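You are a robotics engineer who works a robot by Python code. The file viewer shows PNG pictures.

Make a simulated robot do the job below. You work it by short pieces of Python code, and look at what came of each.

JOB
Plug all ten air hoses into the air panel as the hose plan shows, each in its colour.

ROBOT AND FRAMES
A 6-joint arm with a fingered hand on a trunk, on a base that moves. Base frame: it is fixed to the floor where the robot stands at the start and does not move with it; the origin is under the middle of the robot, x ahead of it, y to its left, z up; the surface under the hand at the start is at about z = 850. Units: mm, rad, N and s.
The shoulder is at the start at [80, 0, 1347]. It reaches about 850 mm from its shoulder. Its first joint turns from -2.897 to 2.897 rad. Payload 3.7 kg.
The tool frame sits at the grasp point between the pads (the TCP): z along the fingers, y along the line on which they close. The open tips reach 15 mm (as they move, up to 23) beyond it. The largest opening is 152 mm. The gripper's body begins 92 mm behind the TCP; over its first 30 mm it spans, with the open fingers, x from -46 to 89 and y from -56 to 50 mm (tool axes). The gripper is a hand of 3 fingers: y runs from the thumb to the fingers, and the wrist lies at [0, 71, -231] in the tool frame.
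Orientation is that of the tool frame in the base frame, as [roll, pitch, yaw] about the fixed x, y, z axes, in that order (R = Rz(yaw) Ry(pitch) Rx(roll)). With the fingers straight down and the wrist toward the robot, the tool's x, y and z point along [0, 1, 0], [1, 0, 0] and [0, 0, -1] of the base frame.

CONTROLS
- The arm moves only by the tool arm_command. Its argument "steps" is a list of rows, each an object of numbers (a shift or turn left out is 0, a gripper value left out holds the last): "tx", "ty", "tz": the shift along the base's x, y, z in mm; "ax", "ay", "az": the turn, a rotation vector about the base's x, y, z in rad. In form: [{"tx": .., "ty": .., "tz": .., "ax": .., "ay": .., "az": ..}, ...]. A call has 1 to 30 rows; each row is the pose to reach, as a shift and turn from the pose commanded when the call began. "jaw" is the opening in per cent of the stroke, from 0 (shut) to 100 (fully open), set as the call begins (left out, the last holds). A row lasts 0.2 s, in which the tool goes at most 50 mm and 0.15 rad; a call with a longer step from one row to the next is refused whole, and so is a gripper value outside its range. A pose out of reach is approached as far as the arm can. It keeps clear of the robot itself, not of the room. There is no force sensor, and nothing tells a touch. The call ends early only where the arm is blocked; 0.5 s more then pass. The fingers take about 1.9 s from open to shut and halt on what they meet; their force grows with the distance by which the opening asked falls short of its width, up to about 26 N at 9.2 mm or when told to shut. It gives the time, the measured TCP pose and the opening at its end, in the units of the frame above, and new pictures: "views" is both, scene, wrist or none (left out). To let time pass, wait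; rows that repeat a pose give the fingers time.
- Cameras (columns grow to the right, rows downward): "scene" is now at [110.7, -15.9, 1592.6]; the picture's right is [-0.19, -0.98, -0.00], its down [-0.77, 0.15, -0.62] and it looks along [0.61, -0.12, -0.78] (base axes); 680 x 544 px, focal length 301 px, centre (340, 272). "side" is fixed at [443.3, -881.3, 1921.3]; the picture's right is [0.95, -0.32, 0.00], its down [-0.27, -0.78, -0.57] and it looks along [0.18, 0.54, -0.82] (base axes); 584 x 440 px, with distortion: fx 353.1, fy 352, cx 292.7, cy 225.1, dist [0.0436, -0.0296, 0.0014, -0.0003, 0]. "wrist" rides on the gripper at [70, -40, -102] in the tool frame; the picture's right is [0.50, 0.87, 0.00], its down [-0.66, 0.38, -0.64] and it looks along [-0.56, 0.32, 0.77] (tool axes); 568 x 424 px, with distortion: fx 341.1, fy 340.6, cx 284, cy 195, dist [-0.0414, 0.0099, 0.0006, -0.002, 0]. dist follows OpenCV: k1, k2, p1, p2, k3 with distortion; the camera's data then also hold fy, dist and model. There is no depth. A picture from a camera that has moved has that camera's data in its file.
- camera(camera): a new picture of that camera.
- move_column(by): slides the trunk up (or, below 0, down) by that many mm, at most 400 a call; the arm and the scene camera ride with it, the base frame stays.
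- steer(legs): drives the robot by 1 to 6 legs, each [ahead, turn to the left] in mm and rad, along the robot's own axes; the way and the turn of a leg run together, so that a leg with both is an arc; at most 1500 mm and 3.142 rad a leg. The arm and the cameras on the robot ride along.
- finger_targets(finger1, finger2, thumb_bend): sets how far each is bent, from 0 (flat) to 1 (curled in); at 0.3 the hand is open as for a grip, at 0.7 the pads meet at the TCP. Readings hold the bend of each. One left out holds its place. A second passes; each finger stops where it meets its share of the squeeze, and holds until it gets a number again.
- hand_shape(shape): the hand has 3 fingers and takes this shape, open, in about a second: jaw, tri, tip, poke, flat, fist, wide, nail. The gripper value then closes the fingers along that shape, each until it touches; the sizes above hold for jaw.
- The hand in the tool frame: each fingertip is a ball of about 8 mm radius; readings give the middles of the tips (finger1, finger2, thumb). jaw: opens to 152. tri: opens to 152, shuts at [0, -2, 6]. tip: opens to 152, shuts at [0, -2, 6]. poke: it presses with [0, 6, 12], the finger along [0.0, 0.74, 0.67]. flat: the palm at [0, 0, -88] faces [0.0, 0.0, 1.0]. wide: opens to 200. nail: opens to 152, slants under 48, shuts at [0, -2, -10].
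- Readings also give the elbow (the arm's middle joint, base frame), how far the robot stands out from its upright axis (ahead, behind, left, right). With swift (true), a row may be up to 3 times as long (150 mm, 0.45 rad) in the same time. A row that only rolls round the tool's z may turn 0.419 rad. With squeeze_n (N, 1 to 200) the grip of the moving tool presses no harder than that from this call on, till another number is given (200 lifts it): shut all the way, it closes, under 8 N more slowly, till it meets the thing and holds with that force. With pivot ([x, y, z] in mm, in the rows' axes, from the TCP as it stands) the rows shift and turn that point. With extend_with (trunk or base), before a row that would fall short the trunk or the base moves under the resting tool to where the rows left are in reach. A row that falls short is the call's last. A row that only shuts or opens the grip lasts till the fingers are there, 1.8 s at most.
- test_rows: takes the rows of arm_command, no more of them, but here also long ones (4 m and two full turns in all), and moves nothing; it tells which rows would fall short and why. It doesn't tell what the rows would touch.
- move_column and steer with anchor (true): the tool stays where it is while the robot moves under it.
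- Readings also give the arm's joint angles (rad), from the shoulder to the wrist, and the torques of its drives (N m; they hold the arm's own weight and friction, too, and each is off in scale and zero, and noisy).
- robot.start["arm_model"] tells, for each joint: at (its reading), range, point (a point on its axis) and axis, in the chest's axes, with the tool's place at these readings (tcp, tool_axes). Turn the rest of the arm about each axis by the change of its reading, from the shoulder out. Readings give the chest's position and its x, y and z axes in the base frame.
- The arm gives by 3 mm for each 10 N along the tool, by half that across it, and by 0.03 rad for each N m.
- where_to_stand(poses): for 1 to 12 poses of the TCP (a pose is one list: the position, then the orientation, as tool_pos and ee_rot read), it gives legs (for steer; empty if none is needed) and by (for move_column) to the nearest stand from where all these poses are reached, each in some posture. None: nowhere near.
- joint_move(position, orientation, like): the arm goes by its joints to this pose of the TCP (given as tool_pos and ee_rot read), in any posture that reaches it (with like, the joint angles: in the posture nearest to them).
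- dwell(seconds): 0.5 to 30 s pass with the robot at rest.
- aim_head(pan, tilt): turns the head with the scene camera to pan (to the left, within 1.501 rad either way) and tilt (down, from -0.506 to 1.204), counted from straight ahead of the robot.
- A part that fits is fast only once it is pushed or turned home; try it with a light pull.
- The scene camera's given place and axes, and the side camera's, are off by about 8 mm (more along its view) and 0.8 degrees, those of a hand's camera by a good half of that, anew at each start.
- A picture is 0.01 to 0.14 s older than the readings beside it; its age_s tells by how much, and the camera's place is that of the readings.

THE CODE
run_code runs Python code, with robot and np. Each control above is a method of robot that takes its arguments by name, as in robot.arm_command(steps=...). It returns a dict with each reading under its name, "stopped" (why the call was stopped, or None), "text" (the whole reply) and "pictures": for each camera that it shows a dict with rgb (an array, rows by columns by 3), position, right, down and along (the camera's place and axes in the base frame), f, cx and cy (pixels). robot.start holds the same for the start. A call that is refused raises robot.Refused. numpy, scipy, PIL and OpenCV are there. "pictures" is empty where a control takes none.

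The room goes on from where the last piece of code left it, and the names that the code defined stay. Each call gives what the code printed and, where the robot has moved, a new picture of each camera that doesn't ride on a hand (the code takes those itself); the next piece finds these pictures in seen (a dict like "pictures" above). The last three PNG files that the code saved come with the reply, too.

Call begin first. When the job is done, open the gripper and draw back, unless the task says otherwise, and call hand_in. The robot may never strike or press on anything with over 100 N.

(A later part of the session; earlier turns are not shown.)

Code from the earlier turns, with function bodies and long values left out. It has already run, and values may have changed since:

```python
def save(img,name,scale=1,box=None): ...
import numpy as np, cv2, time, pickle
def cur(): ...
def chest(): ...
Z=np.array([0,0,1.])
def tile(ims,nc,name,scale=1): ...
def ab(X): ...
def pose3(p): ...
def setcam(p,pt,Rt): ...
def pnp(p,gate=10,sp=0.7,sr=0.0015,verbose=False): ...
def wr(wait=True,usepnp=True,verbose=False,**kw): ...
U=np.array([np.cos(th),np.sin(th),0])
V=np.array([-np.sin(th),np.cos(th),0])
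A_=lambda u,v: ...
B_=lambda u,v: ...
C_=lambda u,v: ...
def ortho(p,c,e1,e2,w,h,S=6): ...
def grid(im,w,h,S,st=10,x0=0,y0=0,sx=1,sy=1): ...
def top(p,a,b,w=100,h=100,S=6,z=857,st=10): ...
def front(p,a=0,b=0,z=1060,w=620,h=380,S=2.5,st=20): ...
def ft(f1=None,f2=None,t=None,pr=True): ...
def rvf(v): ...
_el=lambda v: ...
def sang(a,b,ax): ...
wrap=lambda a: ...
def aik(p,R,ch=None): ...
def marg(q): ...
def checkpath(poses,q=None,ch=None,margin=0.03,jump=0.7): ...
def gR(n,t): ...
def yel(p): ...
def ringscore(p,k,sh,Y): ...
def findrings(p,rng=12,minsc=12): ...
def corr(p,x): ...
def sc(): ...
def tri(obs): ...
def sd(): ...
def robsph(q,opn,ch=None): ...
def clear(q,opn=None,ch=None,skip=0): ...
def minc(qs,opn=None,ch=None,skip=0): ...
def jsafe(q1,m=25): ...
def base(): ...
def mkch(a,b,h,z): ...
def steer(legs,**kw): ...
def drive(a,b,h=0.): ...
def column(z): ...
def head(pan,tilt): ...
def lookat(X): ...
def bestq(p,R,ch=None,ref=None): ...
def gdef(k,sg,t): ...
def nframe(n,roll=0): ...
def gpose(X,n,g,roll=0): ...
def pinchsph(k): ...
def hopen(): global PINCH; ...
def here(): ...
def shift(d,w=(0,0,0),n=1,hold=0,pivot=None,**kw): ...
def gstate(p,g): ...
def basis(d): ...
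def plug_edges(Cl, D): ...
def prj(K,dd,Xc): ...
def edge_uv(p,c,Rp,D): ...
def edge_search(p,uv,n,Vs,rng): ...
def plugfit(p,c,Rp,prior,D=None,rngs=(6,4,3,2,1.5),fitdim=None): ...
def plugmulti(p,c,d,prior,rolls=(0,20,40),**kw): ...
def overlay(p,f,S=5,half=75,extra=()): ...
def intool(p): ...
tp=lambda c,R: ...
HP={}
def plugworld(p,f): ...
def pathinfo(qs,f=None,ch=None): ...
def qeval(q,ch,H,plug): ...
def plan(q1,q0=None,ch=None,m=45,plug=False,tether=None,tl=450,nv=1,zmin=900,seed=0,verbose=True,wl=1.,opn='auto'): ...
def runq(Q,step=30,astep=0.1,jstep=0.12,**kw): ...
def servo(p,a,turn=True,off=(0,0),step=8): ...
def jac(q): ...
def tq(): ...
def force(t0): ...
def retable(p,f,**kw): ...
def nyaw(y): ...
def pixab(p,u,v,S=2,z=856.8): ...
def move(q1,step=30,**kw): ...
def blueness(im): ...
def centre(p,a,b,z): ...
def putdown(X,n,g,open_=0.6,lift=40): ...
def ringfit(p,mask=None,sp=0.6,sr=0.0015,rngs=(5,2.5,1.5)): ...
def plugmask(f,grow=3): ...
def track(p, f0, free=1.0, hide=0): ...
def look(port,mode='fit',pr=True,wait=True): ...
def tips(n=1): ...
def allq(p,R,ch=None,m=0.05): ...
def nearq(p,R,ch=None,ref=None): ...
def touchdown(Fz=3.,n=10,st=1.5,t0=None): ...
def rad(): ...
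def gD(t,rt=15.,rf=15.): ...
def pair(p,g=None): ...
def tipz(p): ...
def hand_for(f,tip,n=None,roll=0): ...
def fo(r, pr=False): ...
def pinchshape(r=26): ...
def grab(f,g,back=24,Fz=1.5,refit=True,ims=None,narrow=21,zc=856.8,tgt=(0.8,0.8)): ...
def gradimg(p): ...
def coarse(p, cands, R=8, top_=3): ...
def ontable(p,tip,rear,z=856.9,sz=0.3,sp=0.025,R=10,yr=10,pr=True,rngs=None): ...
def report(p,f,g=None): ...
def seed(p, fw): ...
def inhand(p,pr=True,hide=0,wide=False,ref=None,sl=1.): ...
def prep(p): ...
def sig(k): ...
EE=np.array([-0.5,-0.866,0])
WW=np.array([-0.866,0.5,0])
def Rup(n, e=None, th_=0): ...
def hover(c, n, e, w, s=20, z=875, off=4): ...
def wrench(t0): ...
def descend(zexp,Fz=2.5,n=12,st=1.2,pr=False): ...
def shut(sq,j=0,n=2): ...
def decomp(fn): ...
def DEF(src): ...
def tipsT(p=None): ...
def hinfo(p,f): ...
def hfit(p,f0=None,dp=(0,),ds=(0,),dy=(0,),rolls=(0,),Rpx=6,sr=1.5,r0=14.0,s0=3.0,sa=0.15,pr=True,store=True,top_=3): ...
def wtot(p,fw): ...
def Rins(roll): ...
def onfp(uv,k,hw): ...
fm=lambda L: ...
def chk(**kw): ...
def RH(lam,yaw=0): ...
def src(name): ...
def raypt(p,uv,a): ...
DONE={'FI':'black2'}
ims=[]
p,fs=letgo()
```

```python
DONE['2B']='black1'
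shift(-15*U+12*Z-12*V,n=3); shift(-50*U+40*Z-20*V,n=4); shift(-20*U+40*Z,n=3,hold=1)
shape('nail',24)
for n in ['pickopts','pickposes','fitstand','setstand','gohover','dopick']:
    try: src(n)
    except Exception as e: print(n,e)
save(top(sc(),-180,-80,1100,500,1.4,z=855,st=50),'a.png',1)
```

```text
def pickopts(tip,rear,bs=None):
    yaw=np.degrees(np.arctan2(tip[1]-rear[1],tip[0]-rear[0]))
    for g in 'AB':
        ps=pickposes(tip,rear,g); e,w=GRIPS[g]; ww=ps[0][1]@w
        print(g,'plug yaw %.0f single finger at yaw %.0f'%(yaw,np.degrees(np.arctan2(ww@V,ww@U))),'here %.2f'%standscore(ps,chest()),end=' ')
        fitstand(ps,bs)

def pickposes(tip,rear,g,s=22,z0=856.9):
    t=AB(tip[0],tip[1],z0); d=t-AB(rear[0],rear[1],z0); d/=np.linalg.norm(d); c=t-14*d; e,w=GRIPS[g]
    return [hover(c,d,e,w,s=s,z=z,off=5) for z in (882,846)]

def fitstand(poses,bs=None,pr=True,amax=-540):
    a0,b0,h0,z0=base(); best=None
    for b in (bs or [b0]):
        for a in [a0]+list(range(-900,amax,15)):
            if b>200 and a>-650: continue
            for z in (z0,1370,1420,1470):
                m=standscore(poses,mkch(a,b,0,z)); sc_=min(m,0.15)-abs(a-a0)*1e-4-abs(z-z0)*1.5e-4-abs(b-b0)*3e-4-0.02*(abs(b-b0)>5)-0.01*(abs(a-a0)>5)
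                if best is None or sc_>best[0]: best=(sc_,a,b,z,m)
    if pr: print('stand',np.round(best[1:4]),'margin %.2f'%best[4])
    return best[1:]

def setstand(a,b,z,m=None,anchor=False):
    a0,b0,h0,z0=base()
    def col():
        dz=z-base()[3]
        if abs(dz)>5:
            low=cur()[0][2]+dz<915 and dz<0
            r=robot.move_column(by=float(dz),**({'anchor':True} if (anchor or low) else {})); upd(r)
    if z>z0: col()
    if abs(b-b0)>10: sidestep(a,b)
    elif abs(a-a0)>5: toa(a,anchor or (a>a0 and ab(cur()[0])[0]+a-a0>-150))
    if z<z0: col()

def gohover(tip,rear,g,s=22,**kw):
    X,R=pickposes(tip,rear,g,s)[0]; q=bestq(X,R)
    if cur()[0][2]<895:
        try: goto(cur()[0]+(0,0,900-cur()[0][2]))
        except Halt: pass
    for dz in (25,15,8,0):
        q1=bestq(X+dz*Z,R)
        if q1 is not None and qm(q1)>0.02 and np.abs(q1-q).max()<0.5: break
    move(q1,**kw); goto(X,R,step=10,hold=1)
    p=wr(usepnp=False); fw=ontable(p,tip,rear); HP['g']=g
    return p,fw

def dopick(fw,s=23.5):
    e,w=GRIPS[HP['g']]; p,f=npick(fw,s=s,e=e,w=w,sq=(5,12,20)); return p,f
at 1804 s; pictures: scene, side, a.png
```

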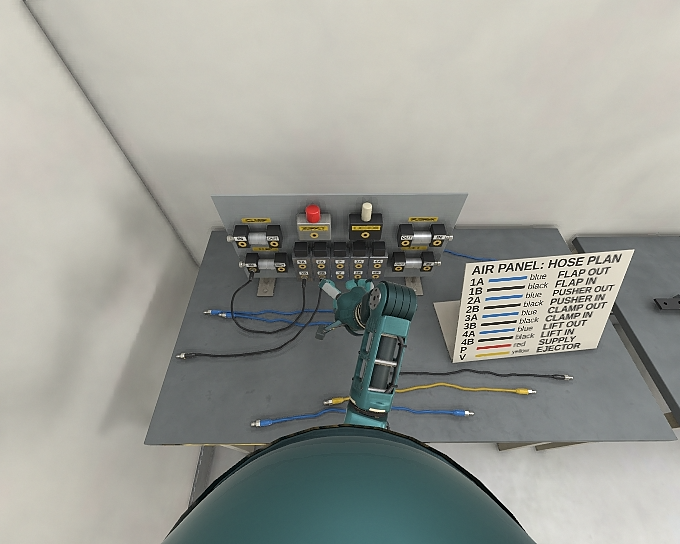

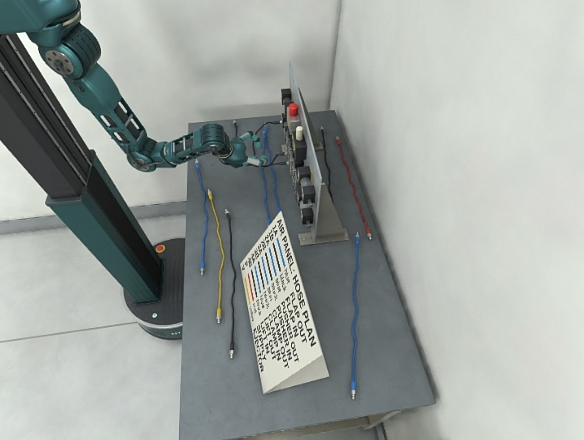

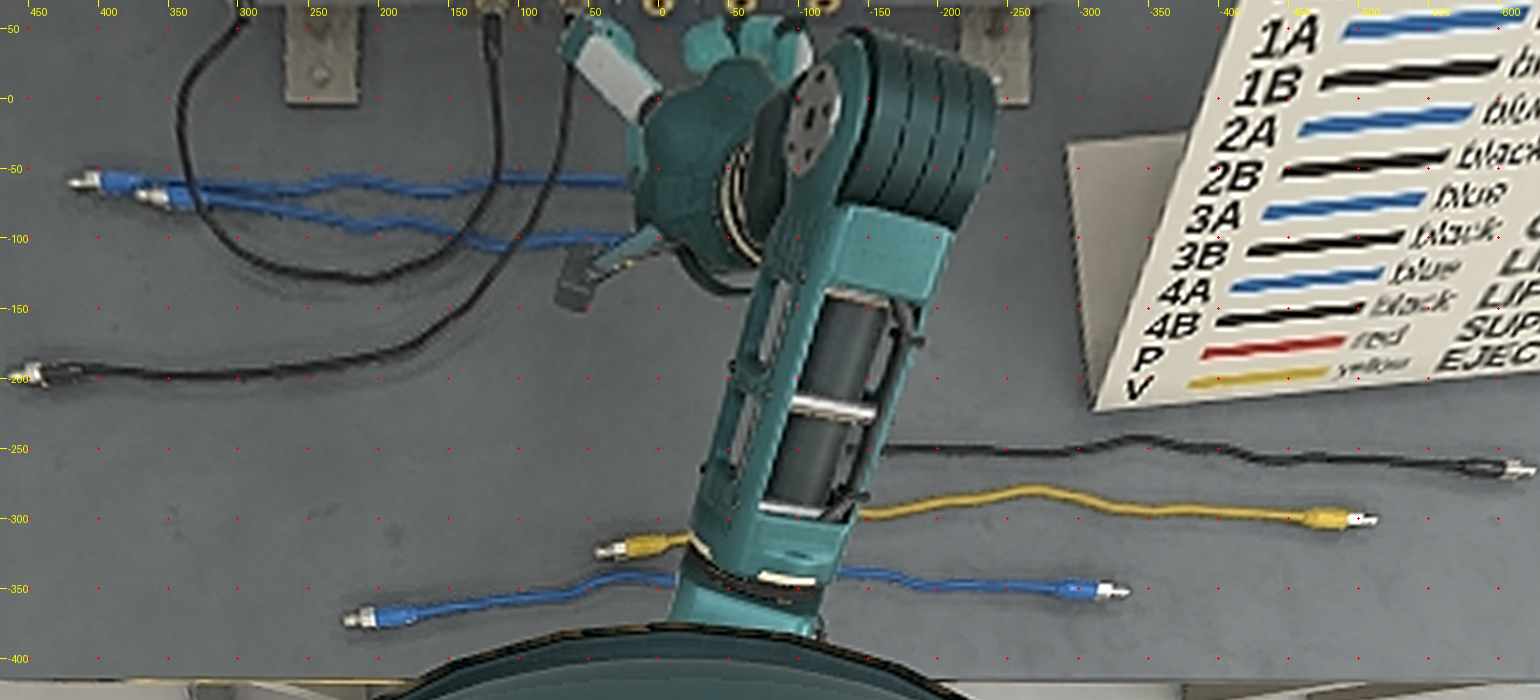

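```python
import time
t=time.time()
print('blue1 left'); pickopts((-60,420),(-59,370),[100,200])
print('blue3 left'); pickopts((-373,225),(-369,172),[0,100,200])
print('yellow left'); pickopts((-323,45),(-317,-8),[0,-100])
print(time.time()-t)
for n in ['npick','hover','hosehover','hosegrab','hosedrop','move','via']:
    try: src(n)
    except Exception as e: print(n,e)
```

```text
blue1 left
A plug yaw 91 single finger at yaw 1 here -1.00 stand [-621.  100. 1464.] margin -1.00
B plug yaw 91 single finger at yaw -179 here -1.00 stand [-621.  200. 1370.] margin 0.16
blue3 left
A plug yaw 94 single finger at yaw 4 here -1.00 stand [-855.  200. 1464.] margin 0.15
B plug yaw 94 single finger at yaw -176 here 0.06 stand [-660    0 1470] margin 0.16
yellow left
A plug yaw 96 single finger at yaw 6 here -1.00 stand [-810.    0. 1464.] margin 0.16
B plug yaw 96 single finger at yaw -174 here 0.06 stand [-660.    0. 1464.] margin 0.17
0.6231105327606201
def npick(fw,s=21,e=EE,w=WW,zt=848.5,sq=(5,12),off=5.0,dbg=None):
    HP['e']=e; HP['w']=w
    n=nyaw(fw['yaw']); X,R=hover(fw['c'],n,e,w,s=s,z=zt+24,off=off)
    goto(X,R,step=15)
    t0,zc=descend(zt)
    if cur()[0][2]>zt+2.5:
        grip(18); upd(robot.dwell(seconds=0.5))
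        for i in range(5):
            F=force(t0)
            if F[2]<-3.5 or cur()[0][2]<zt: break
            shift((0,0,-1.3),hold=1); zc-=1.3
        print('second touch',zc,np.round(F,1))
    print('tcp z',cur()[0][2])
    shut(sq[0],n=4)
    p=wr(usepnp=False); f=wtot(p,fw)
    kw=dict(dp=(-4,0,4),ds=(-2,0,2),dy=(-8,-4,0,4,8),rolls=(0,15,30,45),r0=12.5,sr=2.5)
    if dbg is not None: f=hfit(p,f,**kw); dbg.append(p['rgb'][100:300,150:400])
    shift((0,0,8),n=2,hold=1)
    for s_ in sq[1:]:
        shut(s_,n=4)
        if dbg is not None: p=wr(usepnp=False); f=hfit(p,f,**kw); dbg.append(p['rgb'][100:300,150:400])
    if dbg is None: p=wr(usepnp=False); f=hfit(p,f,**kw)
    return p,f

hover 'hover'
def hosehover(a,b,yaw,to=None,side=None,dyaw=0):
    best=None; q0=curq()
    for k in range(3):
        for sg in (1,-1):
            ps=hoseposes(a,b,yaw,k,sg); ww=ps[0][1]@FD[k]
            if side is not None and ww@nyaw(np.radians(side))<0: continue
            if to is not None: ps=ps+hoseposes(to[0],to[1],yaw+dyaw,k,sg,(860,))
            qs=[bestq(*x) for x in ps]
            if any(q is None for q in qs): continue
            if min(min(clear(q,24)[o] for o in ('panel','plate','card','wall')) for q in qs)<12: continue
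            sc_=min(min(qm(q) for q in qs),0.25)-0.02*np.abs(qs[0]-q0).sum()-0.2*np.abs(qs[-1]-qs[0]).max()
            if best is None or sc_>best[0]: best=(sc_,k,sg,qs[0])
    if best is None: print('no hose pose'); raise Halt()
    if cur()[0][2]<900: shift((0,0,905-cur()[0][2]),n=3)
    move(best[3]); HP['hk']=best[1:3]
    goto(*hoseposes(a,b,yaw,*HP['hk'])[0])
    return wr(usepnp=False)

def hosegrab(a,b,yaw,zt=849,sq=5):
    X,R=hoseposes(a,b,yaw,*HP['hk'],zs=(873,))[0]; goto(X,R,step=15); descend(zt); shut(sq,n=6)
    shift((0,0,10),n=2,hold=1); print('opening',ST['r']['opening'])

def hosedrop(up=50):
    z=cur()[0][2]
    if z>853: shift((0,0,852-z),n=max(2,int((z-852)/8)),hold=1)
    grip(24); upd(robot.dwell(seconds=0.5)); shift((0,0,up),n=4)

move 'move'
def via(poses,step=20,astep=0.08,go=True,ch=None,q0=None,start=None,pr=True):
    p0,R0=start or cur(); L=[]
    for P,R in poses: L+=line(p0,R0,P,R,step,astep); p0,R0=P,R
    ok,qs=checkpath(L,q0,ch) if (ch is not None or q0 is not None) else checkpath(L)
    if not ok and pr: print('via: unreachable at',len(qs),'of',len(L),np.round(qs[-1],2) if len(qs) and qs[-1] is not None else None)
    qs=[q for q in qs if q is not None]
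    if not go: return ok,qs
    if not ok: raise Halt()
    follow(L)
at 1804 s; pictures: none, as the robot has not moved
```

```python
shift(-60*U+20*Z,n=3); toa(-700,False); print(base())
p=hosehover(-299,-115,96,to=(-281,-100),dyaw=-8)
print(ab(cur()[0]))
save(top(p,-299,-115,240,240,4,z=854,st=20),'a.png',1)
```

```text
!! None [('out of reach, approached as far as the arm can', 'row 2 (row 2: joint 5 at its end (1 is at the shoulder); short by 18.0 mm and 0.0 rad)')]
t 1804.9 pos [618.5, 20.7, 1064.5] rot [2.15, -0.333, 1.612] open 36.6 q [ 0.304  0.042  2.11   0.476 -2.007 -0.25 ] chestz 1464.3 stop None
Traceback (most recent call last):
  File "code276", line 1, in <module>
    shift(-60*U+20*Z,n=3); toa(-700,False); print(base())
    ~~~~~^^^^^^^^^^^^^^^^
  File "code32", line 8, in shift
    if bad(r): brief();raise Halt()
                       ^^^^^^^^^^^^
Halt
at 1805 s; pictures: scene, side
```

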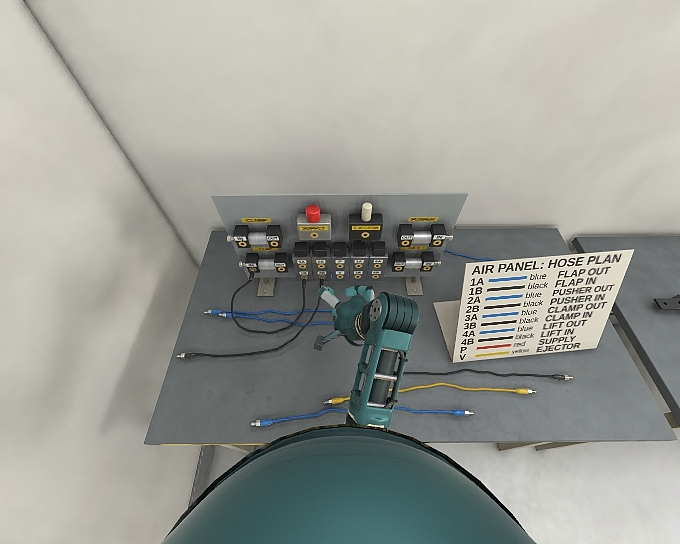

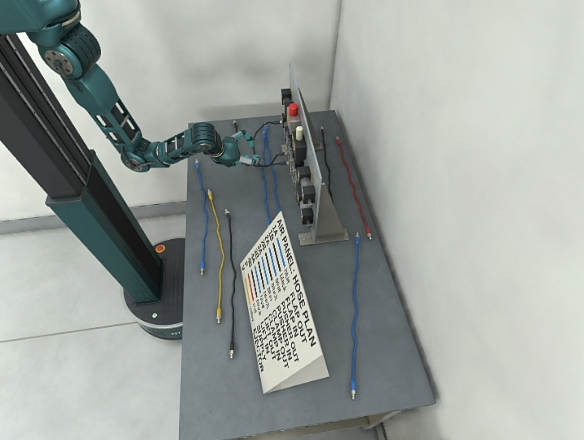

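```python
toa(-700,False); print(base())
p=hosehover(-299,-115,96,to=(-281,-100),dyaw=-8)
print(ab(cur()[0]))
save(top(p,-299,-115,240,240,4,z=854,st=20),'a.png',1)
```

```text
(np.float64(-704.7230465550609), np.float64(0.4497720322191435), np.float64(-0.004818346491605396), np.float64(1464.6))
plan ok True min clr 40 len 230 zmax 1064 
[-295.62  -115.153  902.5  ]
at 1813 s; pictures: scene, side, a.png
```

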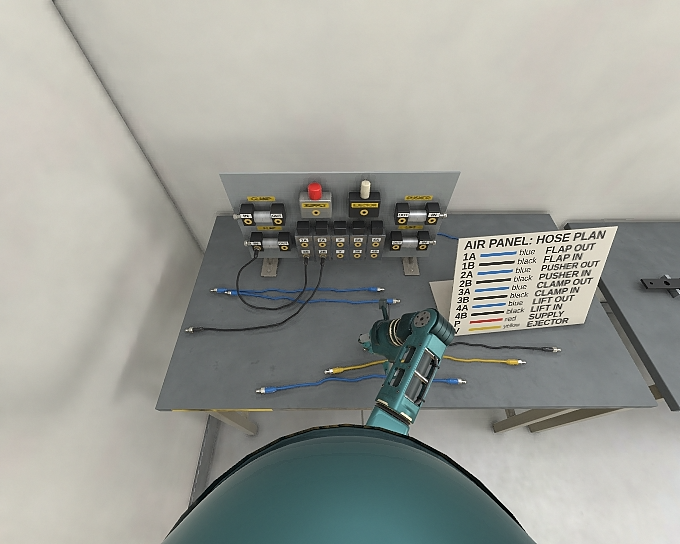

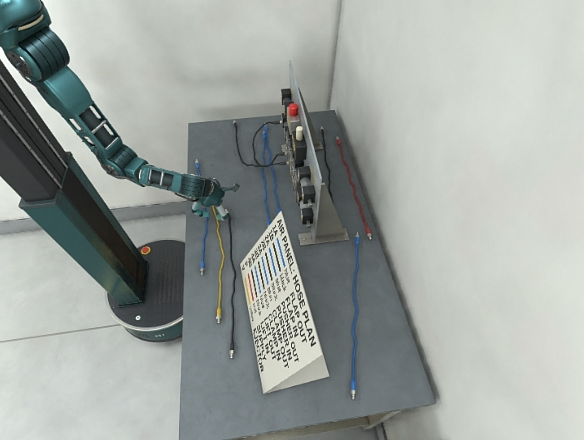

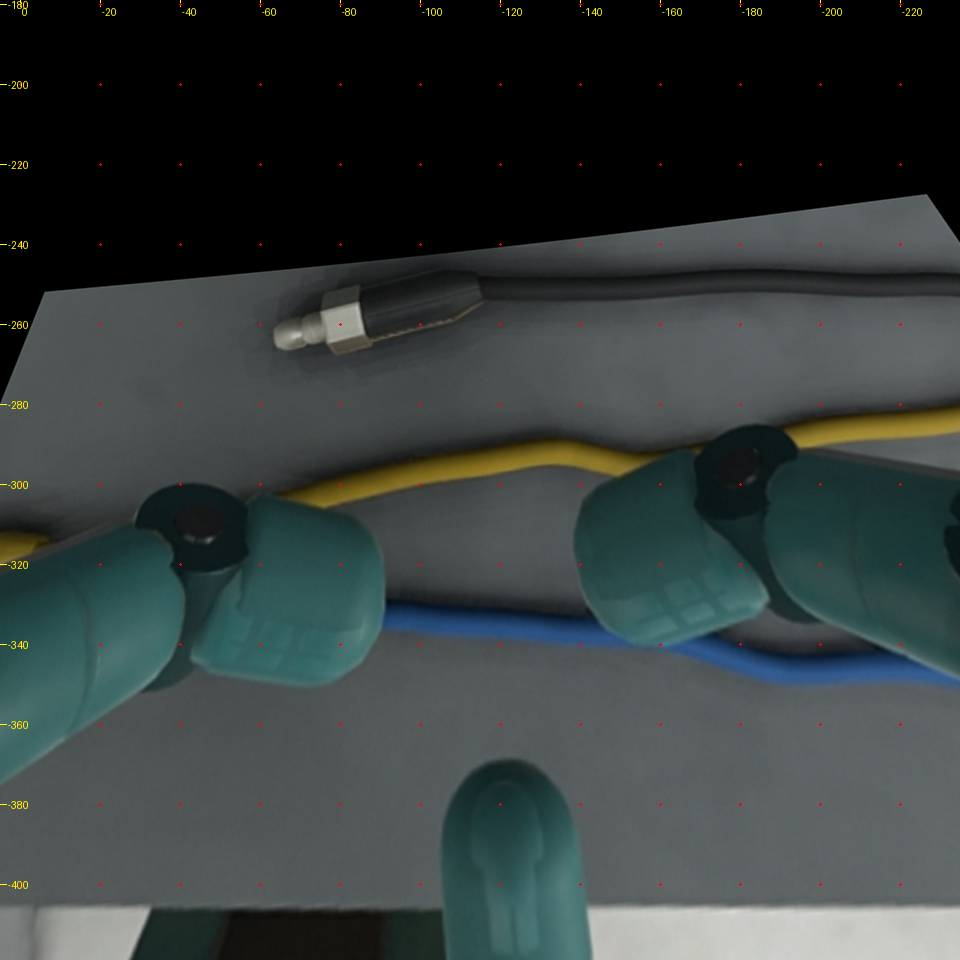

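```python
hosegrab(-296,-110,98)
turn(Z*np.radians(-8),np.zeros(3),n=4,hold=1,d=14*U+25*V)
hosedrop()
save(top(sc(),-280,-100,900,320,1.7,z=855,st=50),'a.png',1)
```

```text
touch at cmd z 846.6 [ 1.2 -0.3 -2.9]
opening 1.0 [[4.9, 2.9, -9.2], [-11.9, 7.4, -8.9], [1.0, -8.6, -9.4]]
opening 0.0
at 1825 s; pictures: scene, side, a.png
```

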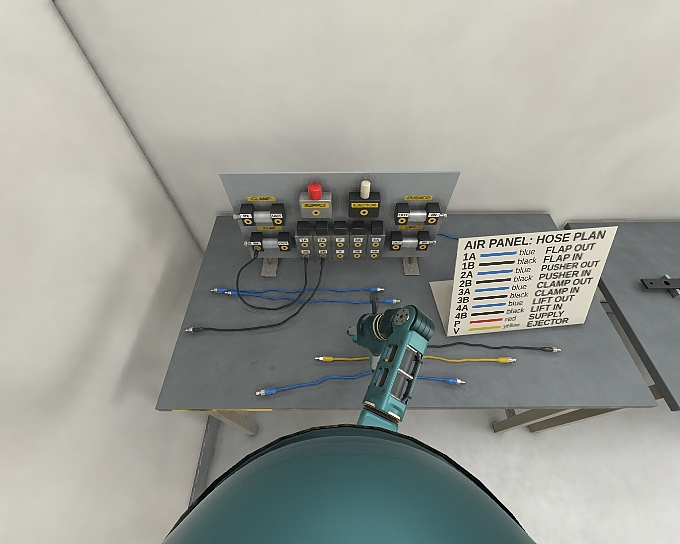

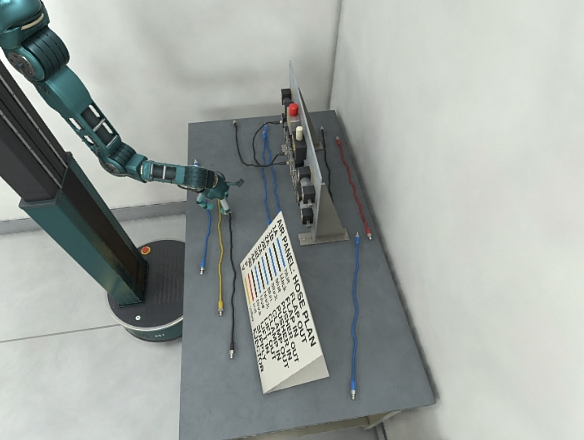

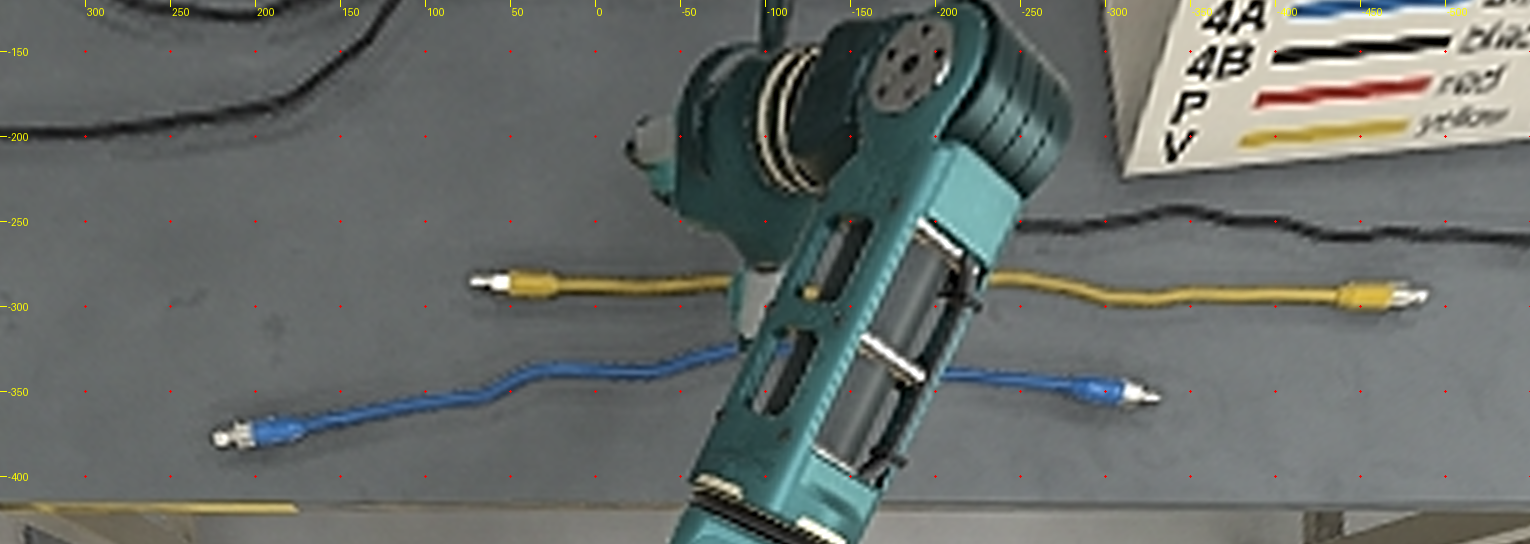

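```python
tip,rear=(-285,73),(-287,22)
ps=pickposes(tip,rear,'B'); print(standscore(ps,chest())); st=fitstand(ps,[0]); setstand(*st)
p,fw=gohover(tip,rear,'B'); save(fw['ov'],'a.png',1); save(p['rgb'],'b.png',1.5)
```

```text
0.35
stand [-700.    0. 1464.] margin 0.35
plan ok True min clr 35 len 252 zmax 983 
table plug c [-286.    60.2  857.2] yaw 87.3 pitch 1.9 score 0.62 n 60 [0.84, 0.66, 0.51, 0.54]
at 1837 s; pictures: scene, side, a.png, b.png
```

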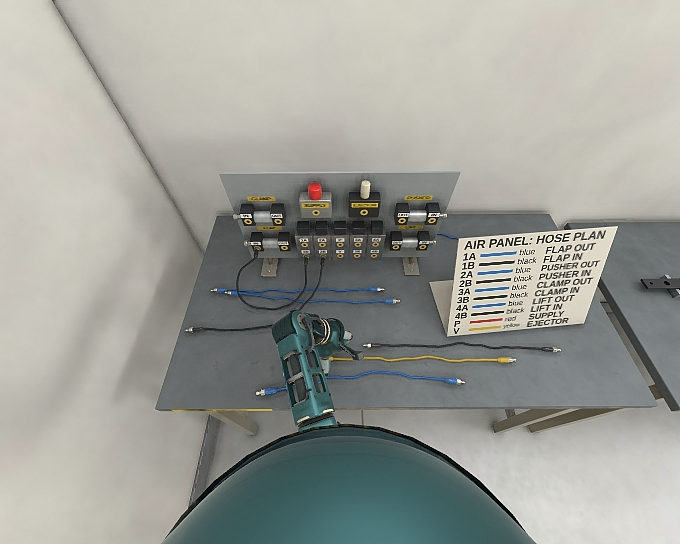

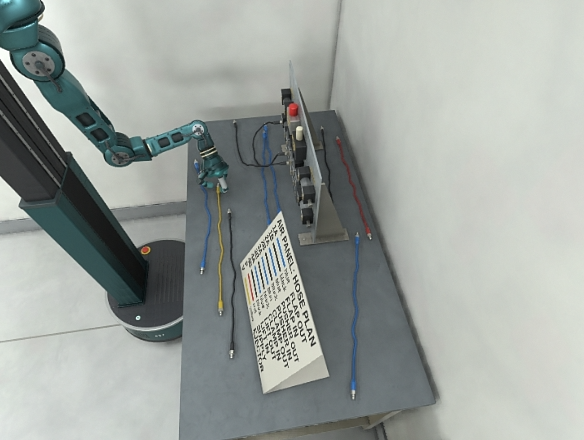

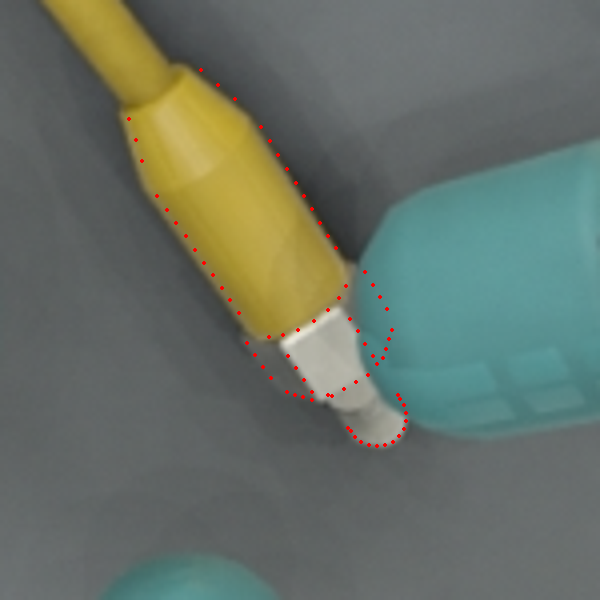

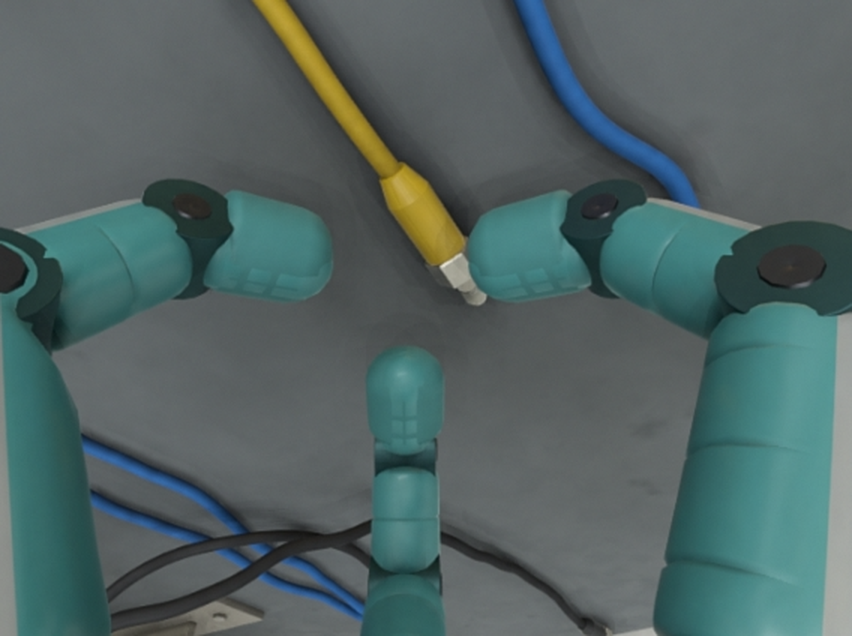

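```python
p,f=dopick(fw,s=24.5); HP['f']=f
save(p['rgb'],'b.png',1.5); save(overlay(p,f,4,60),'a.png',1)
print(EE,WW,GRIPS,RH(45).round(2),cur()[1].round(2))
for n in ['RH','RL','move','Rpin']:
    try: print(decomp(globals()[n]))
    except Exception as e: print(n,e)
```

```text
touch at cmd z 847.3 [ 1.1  0.1 -5.3]
tcp z 847.3
opening 18.2 [[14.9, 9.1, -9.9], [-14.8, 7.6, -11.1], [-0.6, -17.7, -11.0]]
opening 13.4 [[14.6, 7.3, -9.8], [-10.6, 5.7, -11.0], [0.3, -13.3, -11.4]]
opening 10.9 [[14.6, 7.3, -9.8], [-10.8, 5.5, -12.9], [0.5, -11.8, -11.8]]
hand: pivot 1.7 side 7.3 s 24.9 out 1.5 offw 2.7 | tips s [24.1 15.9 34.8] r [11.7 11.2  8.8] score 0.81 n 48 [0.85, 0.93, 0.38, 0.97]
[-0.5   -0.866  0.   ] [-0.866  0.5    0.   ] {'A': (array([ 0.5  ,  0.866, -0.   ]), array([-0.866,  0.5  ,  0.   ])), 'B': (array([-0.5  ,  0.866,  0.   ]), array([0.866, 0.5  , 0.   ]))} [[ 0.18  0.69  0.69]
 [ 0.98 -0.13 -0.13]
 [-0.    0.71 -0.71]] [[-0.96 -0.29  0.  ]
 [-0.29  0.96  0.01]
 [-0.    0.   -1.  ]]
Rup nyaw np .radians yaw c1 c1 YY np .radians lam c1 neg c3 ret
None
rv np .cross Z nyaw np .radians az c1 c1 c2 neg np .radians lam c1 * c1 Rup nyaw np .radians yaw c1 c1 c1 @ ret
None
range 3 c1 =>att
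curq c0 4 [] q1 4 [] * 0 bool(<) ? abs curq c0 4 [] c1 0.2 bool(<) ? 'nv' kw ? 2 kw 'nv' []=
plan q1 L1 kw c1 =>('ok', 'Q')
ok ? kw .get 'nv' 1 c2 3 bool(<) ? kw .get 'nv' 1 c2 1 + kw 'nv' []= plan q1 L1 kw c1 =>('ok', 'Q')
ok ? Halt c0
runq Q step ('step',) c2 ret
ret
Halt ?
ST 'r' [] .get 'stopped' c1 ? abs curq c0 4 [] c1 0.25 bool(>) ? att 2 bool(==) ?
curq c0 =>qq 0.22 np .sign q1 4 [] c1 * qq 4 []= wfk qq c1 0 [] wfk curq c0 c1 0 [] - =>dz
minc qq L1 hopen c0 c2 0 [] 12 bool(<) ?
jgo qq c1

None
RH lam yaw c2 f 'F' [] .T @ ret
None
at 1845 s; pictures: scene, side, b.png, a.png
```

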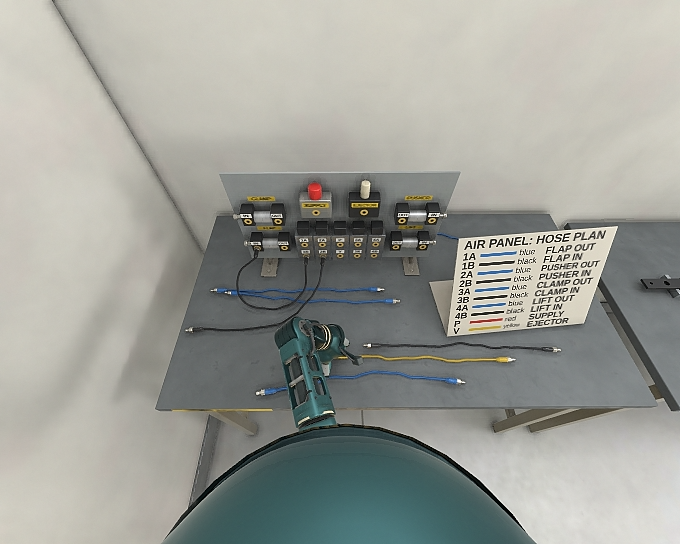

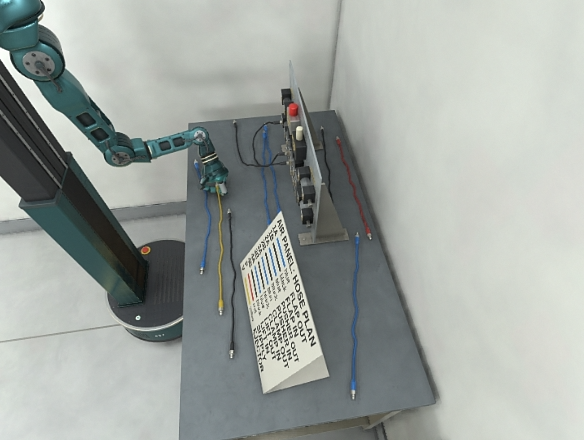

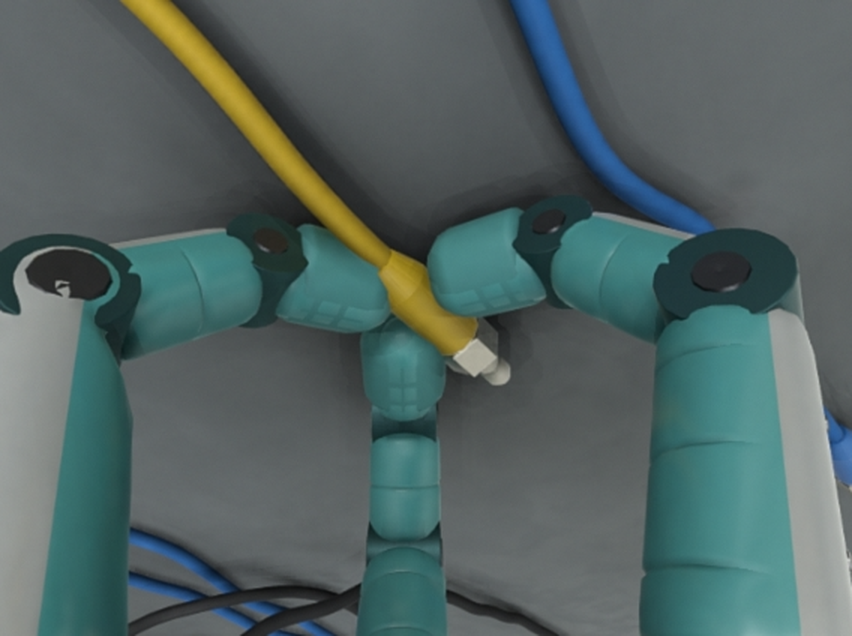

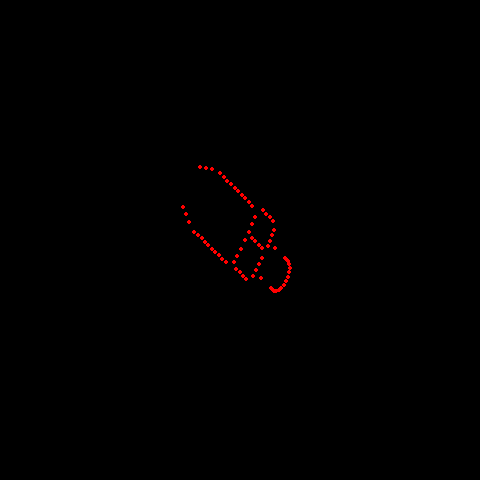

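```python
DEF('''
def carry(port,mids=(),A=-620,lam=45,back=105,dz=-5,lift=40):
    if lift: shift((0,0,lift),n=max(2,int(lift/12)))
    Xf=PORT[port]-back*U+dz*Z; Rf=RH(lam); ps=list(mids)+[(Xf,Rf)]
    ok,qs=via(ps,go=False,step=15,astep=0.07)
    if ok and min(qm(q) for q in qs)>0.02:
        print('via, min qm %.2f'%min(qm(q) for q in qs),'clr',minc(qs[-1],12)[0] if 0 else ''); via(ps,step=15,astep=0.07)
    else:
        print('no straight way'); return False
    if abs(base()[0]-A)>8: toa(A,anchor=True)
    print(np.round(base(),2),curq().round(2)); return True
''')
print(carry('V'))
p=wr(usepnp=False); f=hfit(p,HP['f'],dp=(-8,-4,0,4,8),ds=(-2,0,2),dy=(-8,-4,0,4,8),rolls=(0,15,30,45),r0=12.5,sr=2.5); save(p['rgb'],'b.png',1.5)
```

```text
via, min qm 0.23 clr 
[-621.28   -0.14   -0.   1465.7 ] [ 0.    0.08  1.76  0.01 -1.76 -0.01]
True
hand: pivot 5.7 side 4.6 s 23.8 out -0.6 offw 3.7 | tips s [22.3 17.6 31.6] r [11.2 11.8 10.2] score 0.66 n 52 [0.69, 0.56, 0.77, 0.93]
at 1857 s; pictures: scene, side, b.png
```

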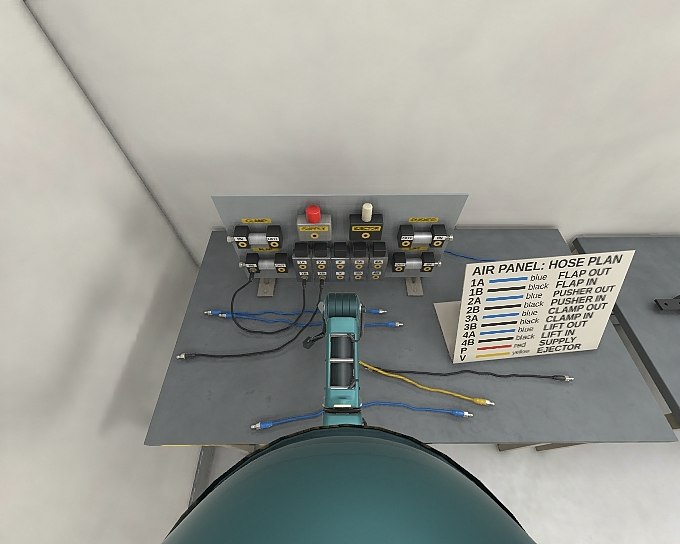

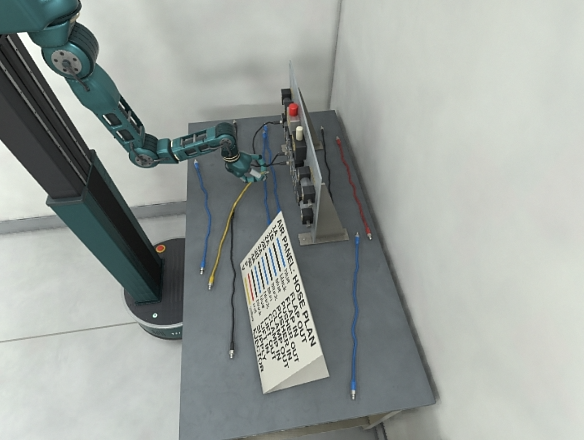

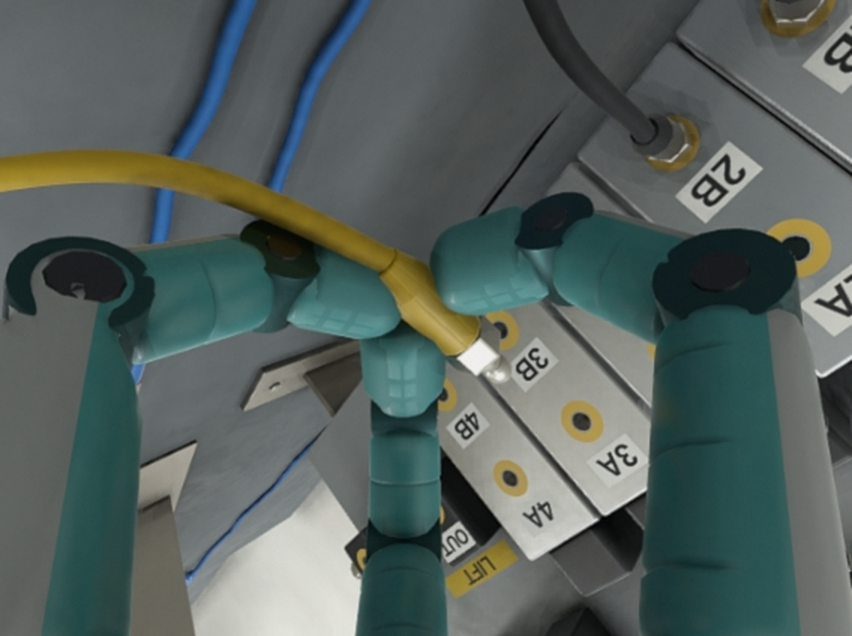

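```python
HP['f']=f
p,f=topinch(); HP['f']=f; save(p['rgb'],'b.png',1.5)
E=plan_entry('V',roll=25)
```

```text
opening 6.8 [[15.0, 9.4, -8.5], [-7.6, 4.3, -11.6], [-0.2, -7.8, -12.1]]
{'thumb_bend': 0.42} bend [0.71, 0.74, 0.38] tips [[15.1, 8.8, -8.1], [-8.8, 5.0, -10.1], [0.3, -51.2, 2.3]] open 46.8
pinch: phi 5.5 side -7.5 s 17.7 out -1.6 ox 0.8 gap 24.3 score 0.63
ent yaw -1.0 handa -3.8 plugs (np.float64(4.6), '2B', 'f0.1') qm 0.41 {}
fin yaw -4.0 handa -4.4 plugs (np.float64(20.5), '2B', 'f0.1') qm 0.51 {}
at 1860 s; pictures: scene, side, b.png
```

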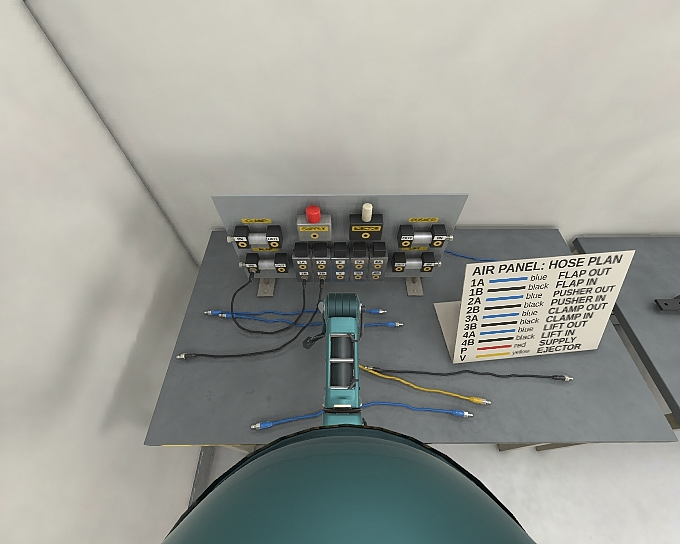

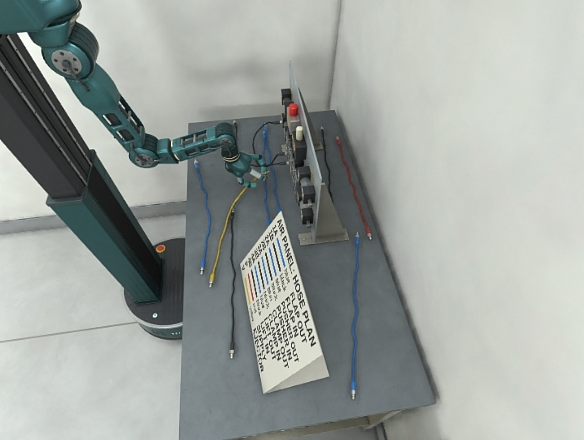

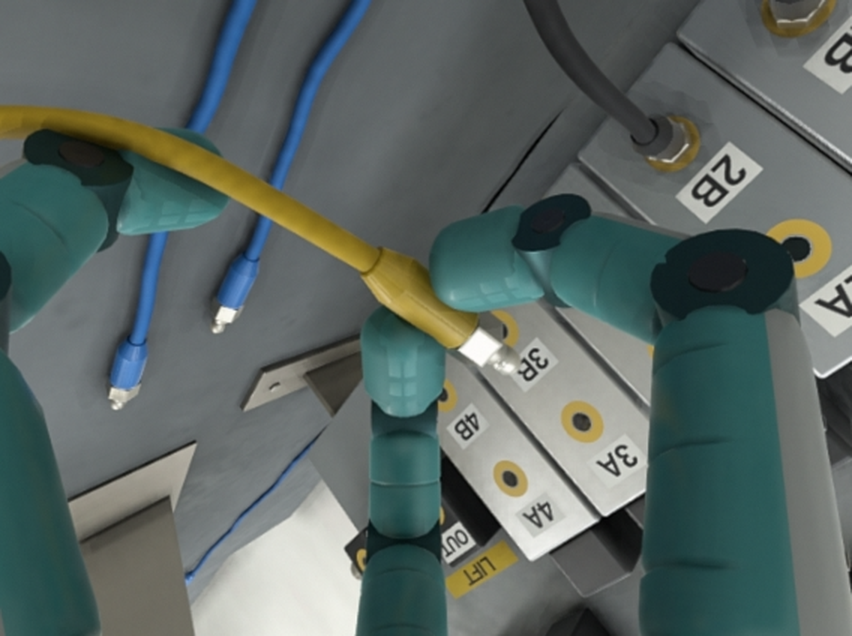

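```python
p=aim(); ims=[p['w']]+feed(); print(HP['E']['in']); tile(ims[-8:],4,'a.png',0.9)
```

```text
ball [-8.3  1.5 -0.5] yaw -20.8 pitch 31.4 phi 3.2 score 0.75 rings 93
  ball [-5.7  0.4  0. ] yaw -20.8 pitch 31.0 phi 3.6 score 0.73 rings 96
  feed [-0.5 -0.2 -0.1] F [-0.2 -0.3 -0.5] phi 4.3 sd -5.8
  feed [-0.2 -0.4 -0.1] F [ 0.8 -0.7  0.5] phi 5.3 sd -6.4
  feed [-0.7 -0.1  0. ] F [ 2.2 -1.2  1.1] phi 4.1 sd -6.8
  feed [-1.1  0.   0.2] F [ 3.  -2.   2.1] phi 3.9 sd -6.7
True
at 1873 s; pictures: scene, side, a.png
```

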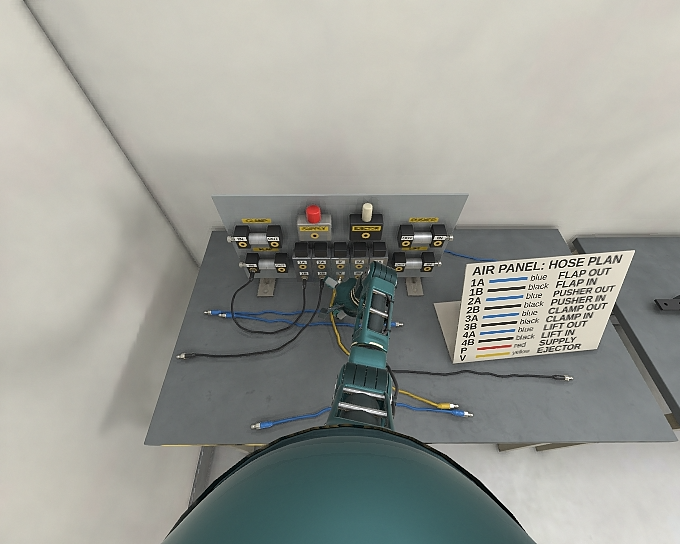

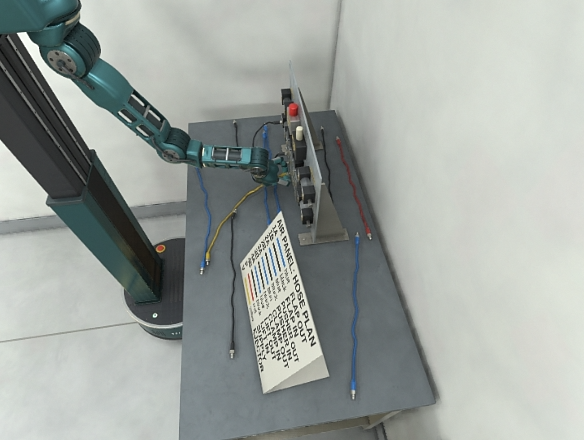

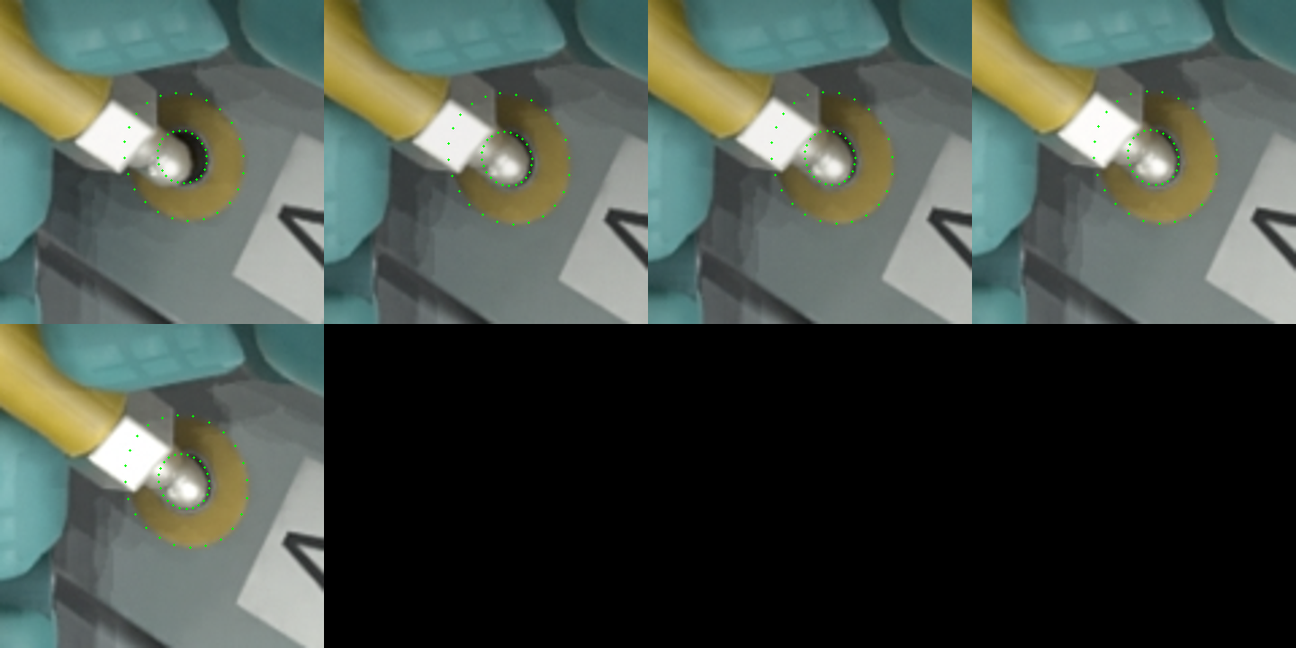

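```python
ims=arc(); print(HP['E']['ok']); tile(ims,4,'a.png',0.8)
if HP['E']['ok']:
    ims=press(o=4); tile(ims[-8:],4,'b.png',0.8)
```

```text
arc [-21.6   9.4 -15.1] |28.0| F [ 3.3 -3.   3.2] gap 24.3
  arc [-23.3   8.3 -13.4] |28.1| F [ 3.4 -3.1  3.5] gap 24.3
  arc [-24.6   5.6 -11.9] |27.9| F [ 3.2 -1.9  3.3] gap 22.7
  arc [-25.1   4.8 -10.8] |27.7| F [ 3.2 -2.2  3.3] gap 22.7
  arc [-26.    3.8  -8.3] |27.6| F [ 3.6 -2.9  3.4] gap 22.1
  arc [-26.3   2.6  -6.7] |27.3| F [ 4.1 -3.9  4.5] gap 22.1
  arc [-27.2   1.8  -5.2] |27.7| F [ 4.8 -5.4  4.8] gap 22.1
  arc [-24.5   0.1  -0.9] |24.5| F [ 2.3 -0.5  0.4] gap 24.9
True
pinch [-24.4   0.2  -0.7] dep 6.9 F [ 1.8 -0.5  0.8] gap 24.9
pinch [-22.7  -0.4   1. ] dep 8.7 F [ 2.7 -0.1  0.4] gap 23.3
pinch [-21.   -1.1   1.5] dep 10.4 F [ 2.4 -0.7  1.3] gap 23.6
pinch [-18.3  -1.2   3.3] dep 13.1 F [ 1.7 -0.1  0.4] gap 23.6
pinch [-16.2  -1.2   2.4] dep 15.1 F [ 2.5 -0.1  0.7] gap 23.6
pinch [-14.1  -1.7   3.2] dep 17.2 F [ 2.7 -0.3  1.4] gap 23.6
pinch [-13.5  -1.4   2.9] dep 17.9 F [ 5.1 -0.3  1.7] gap 23.6
handa -0.6
at 1895 s; pictures: scene, side, a.png, b.png
```

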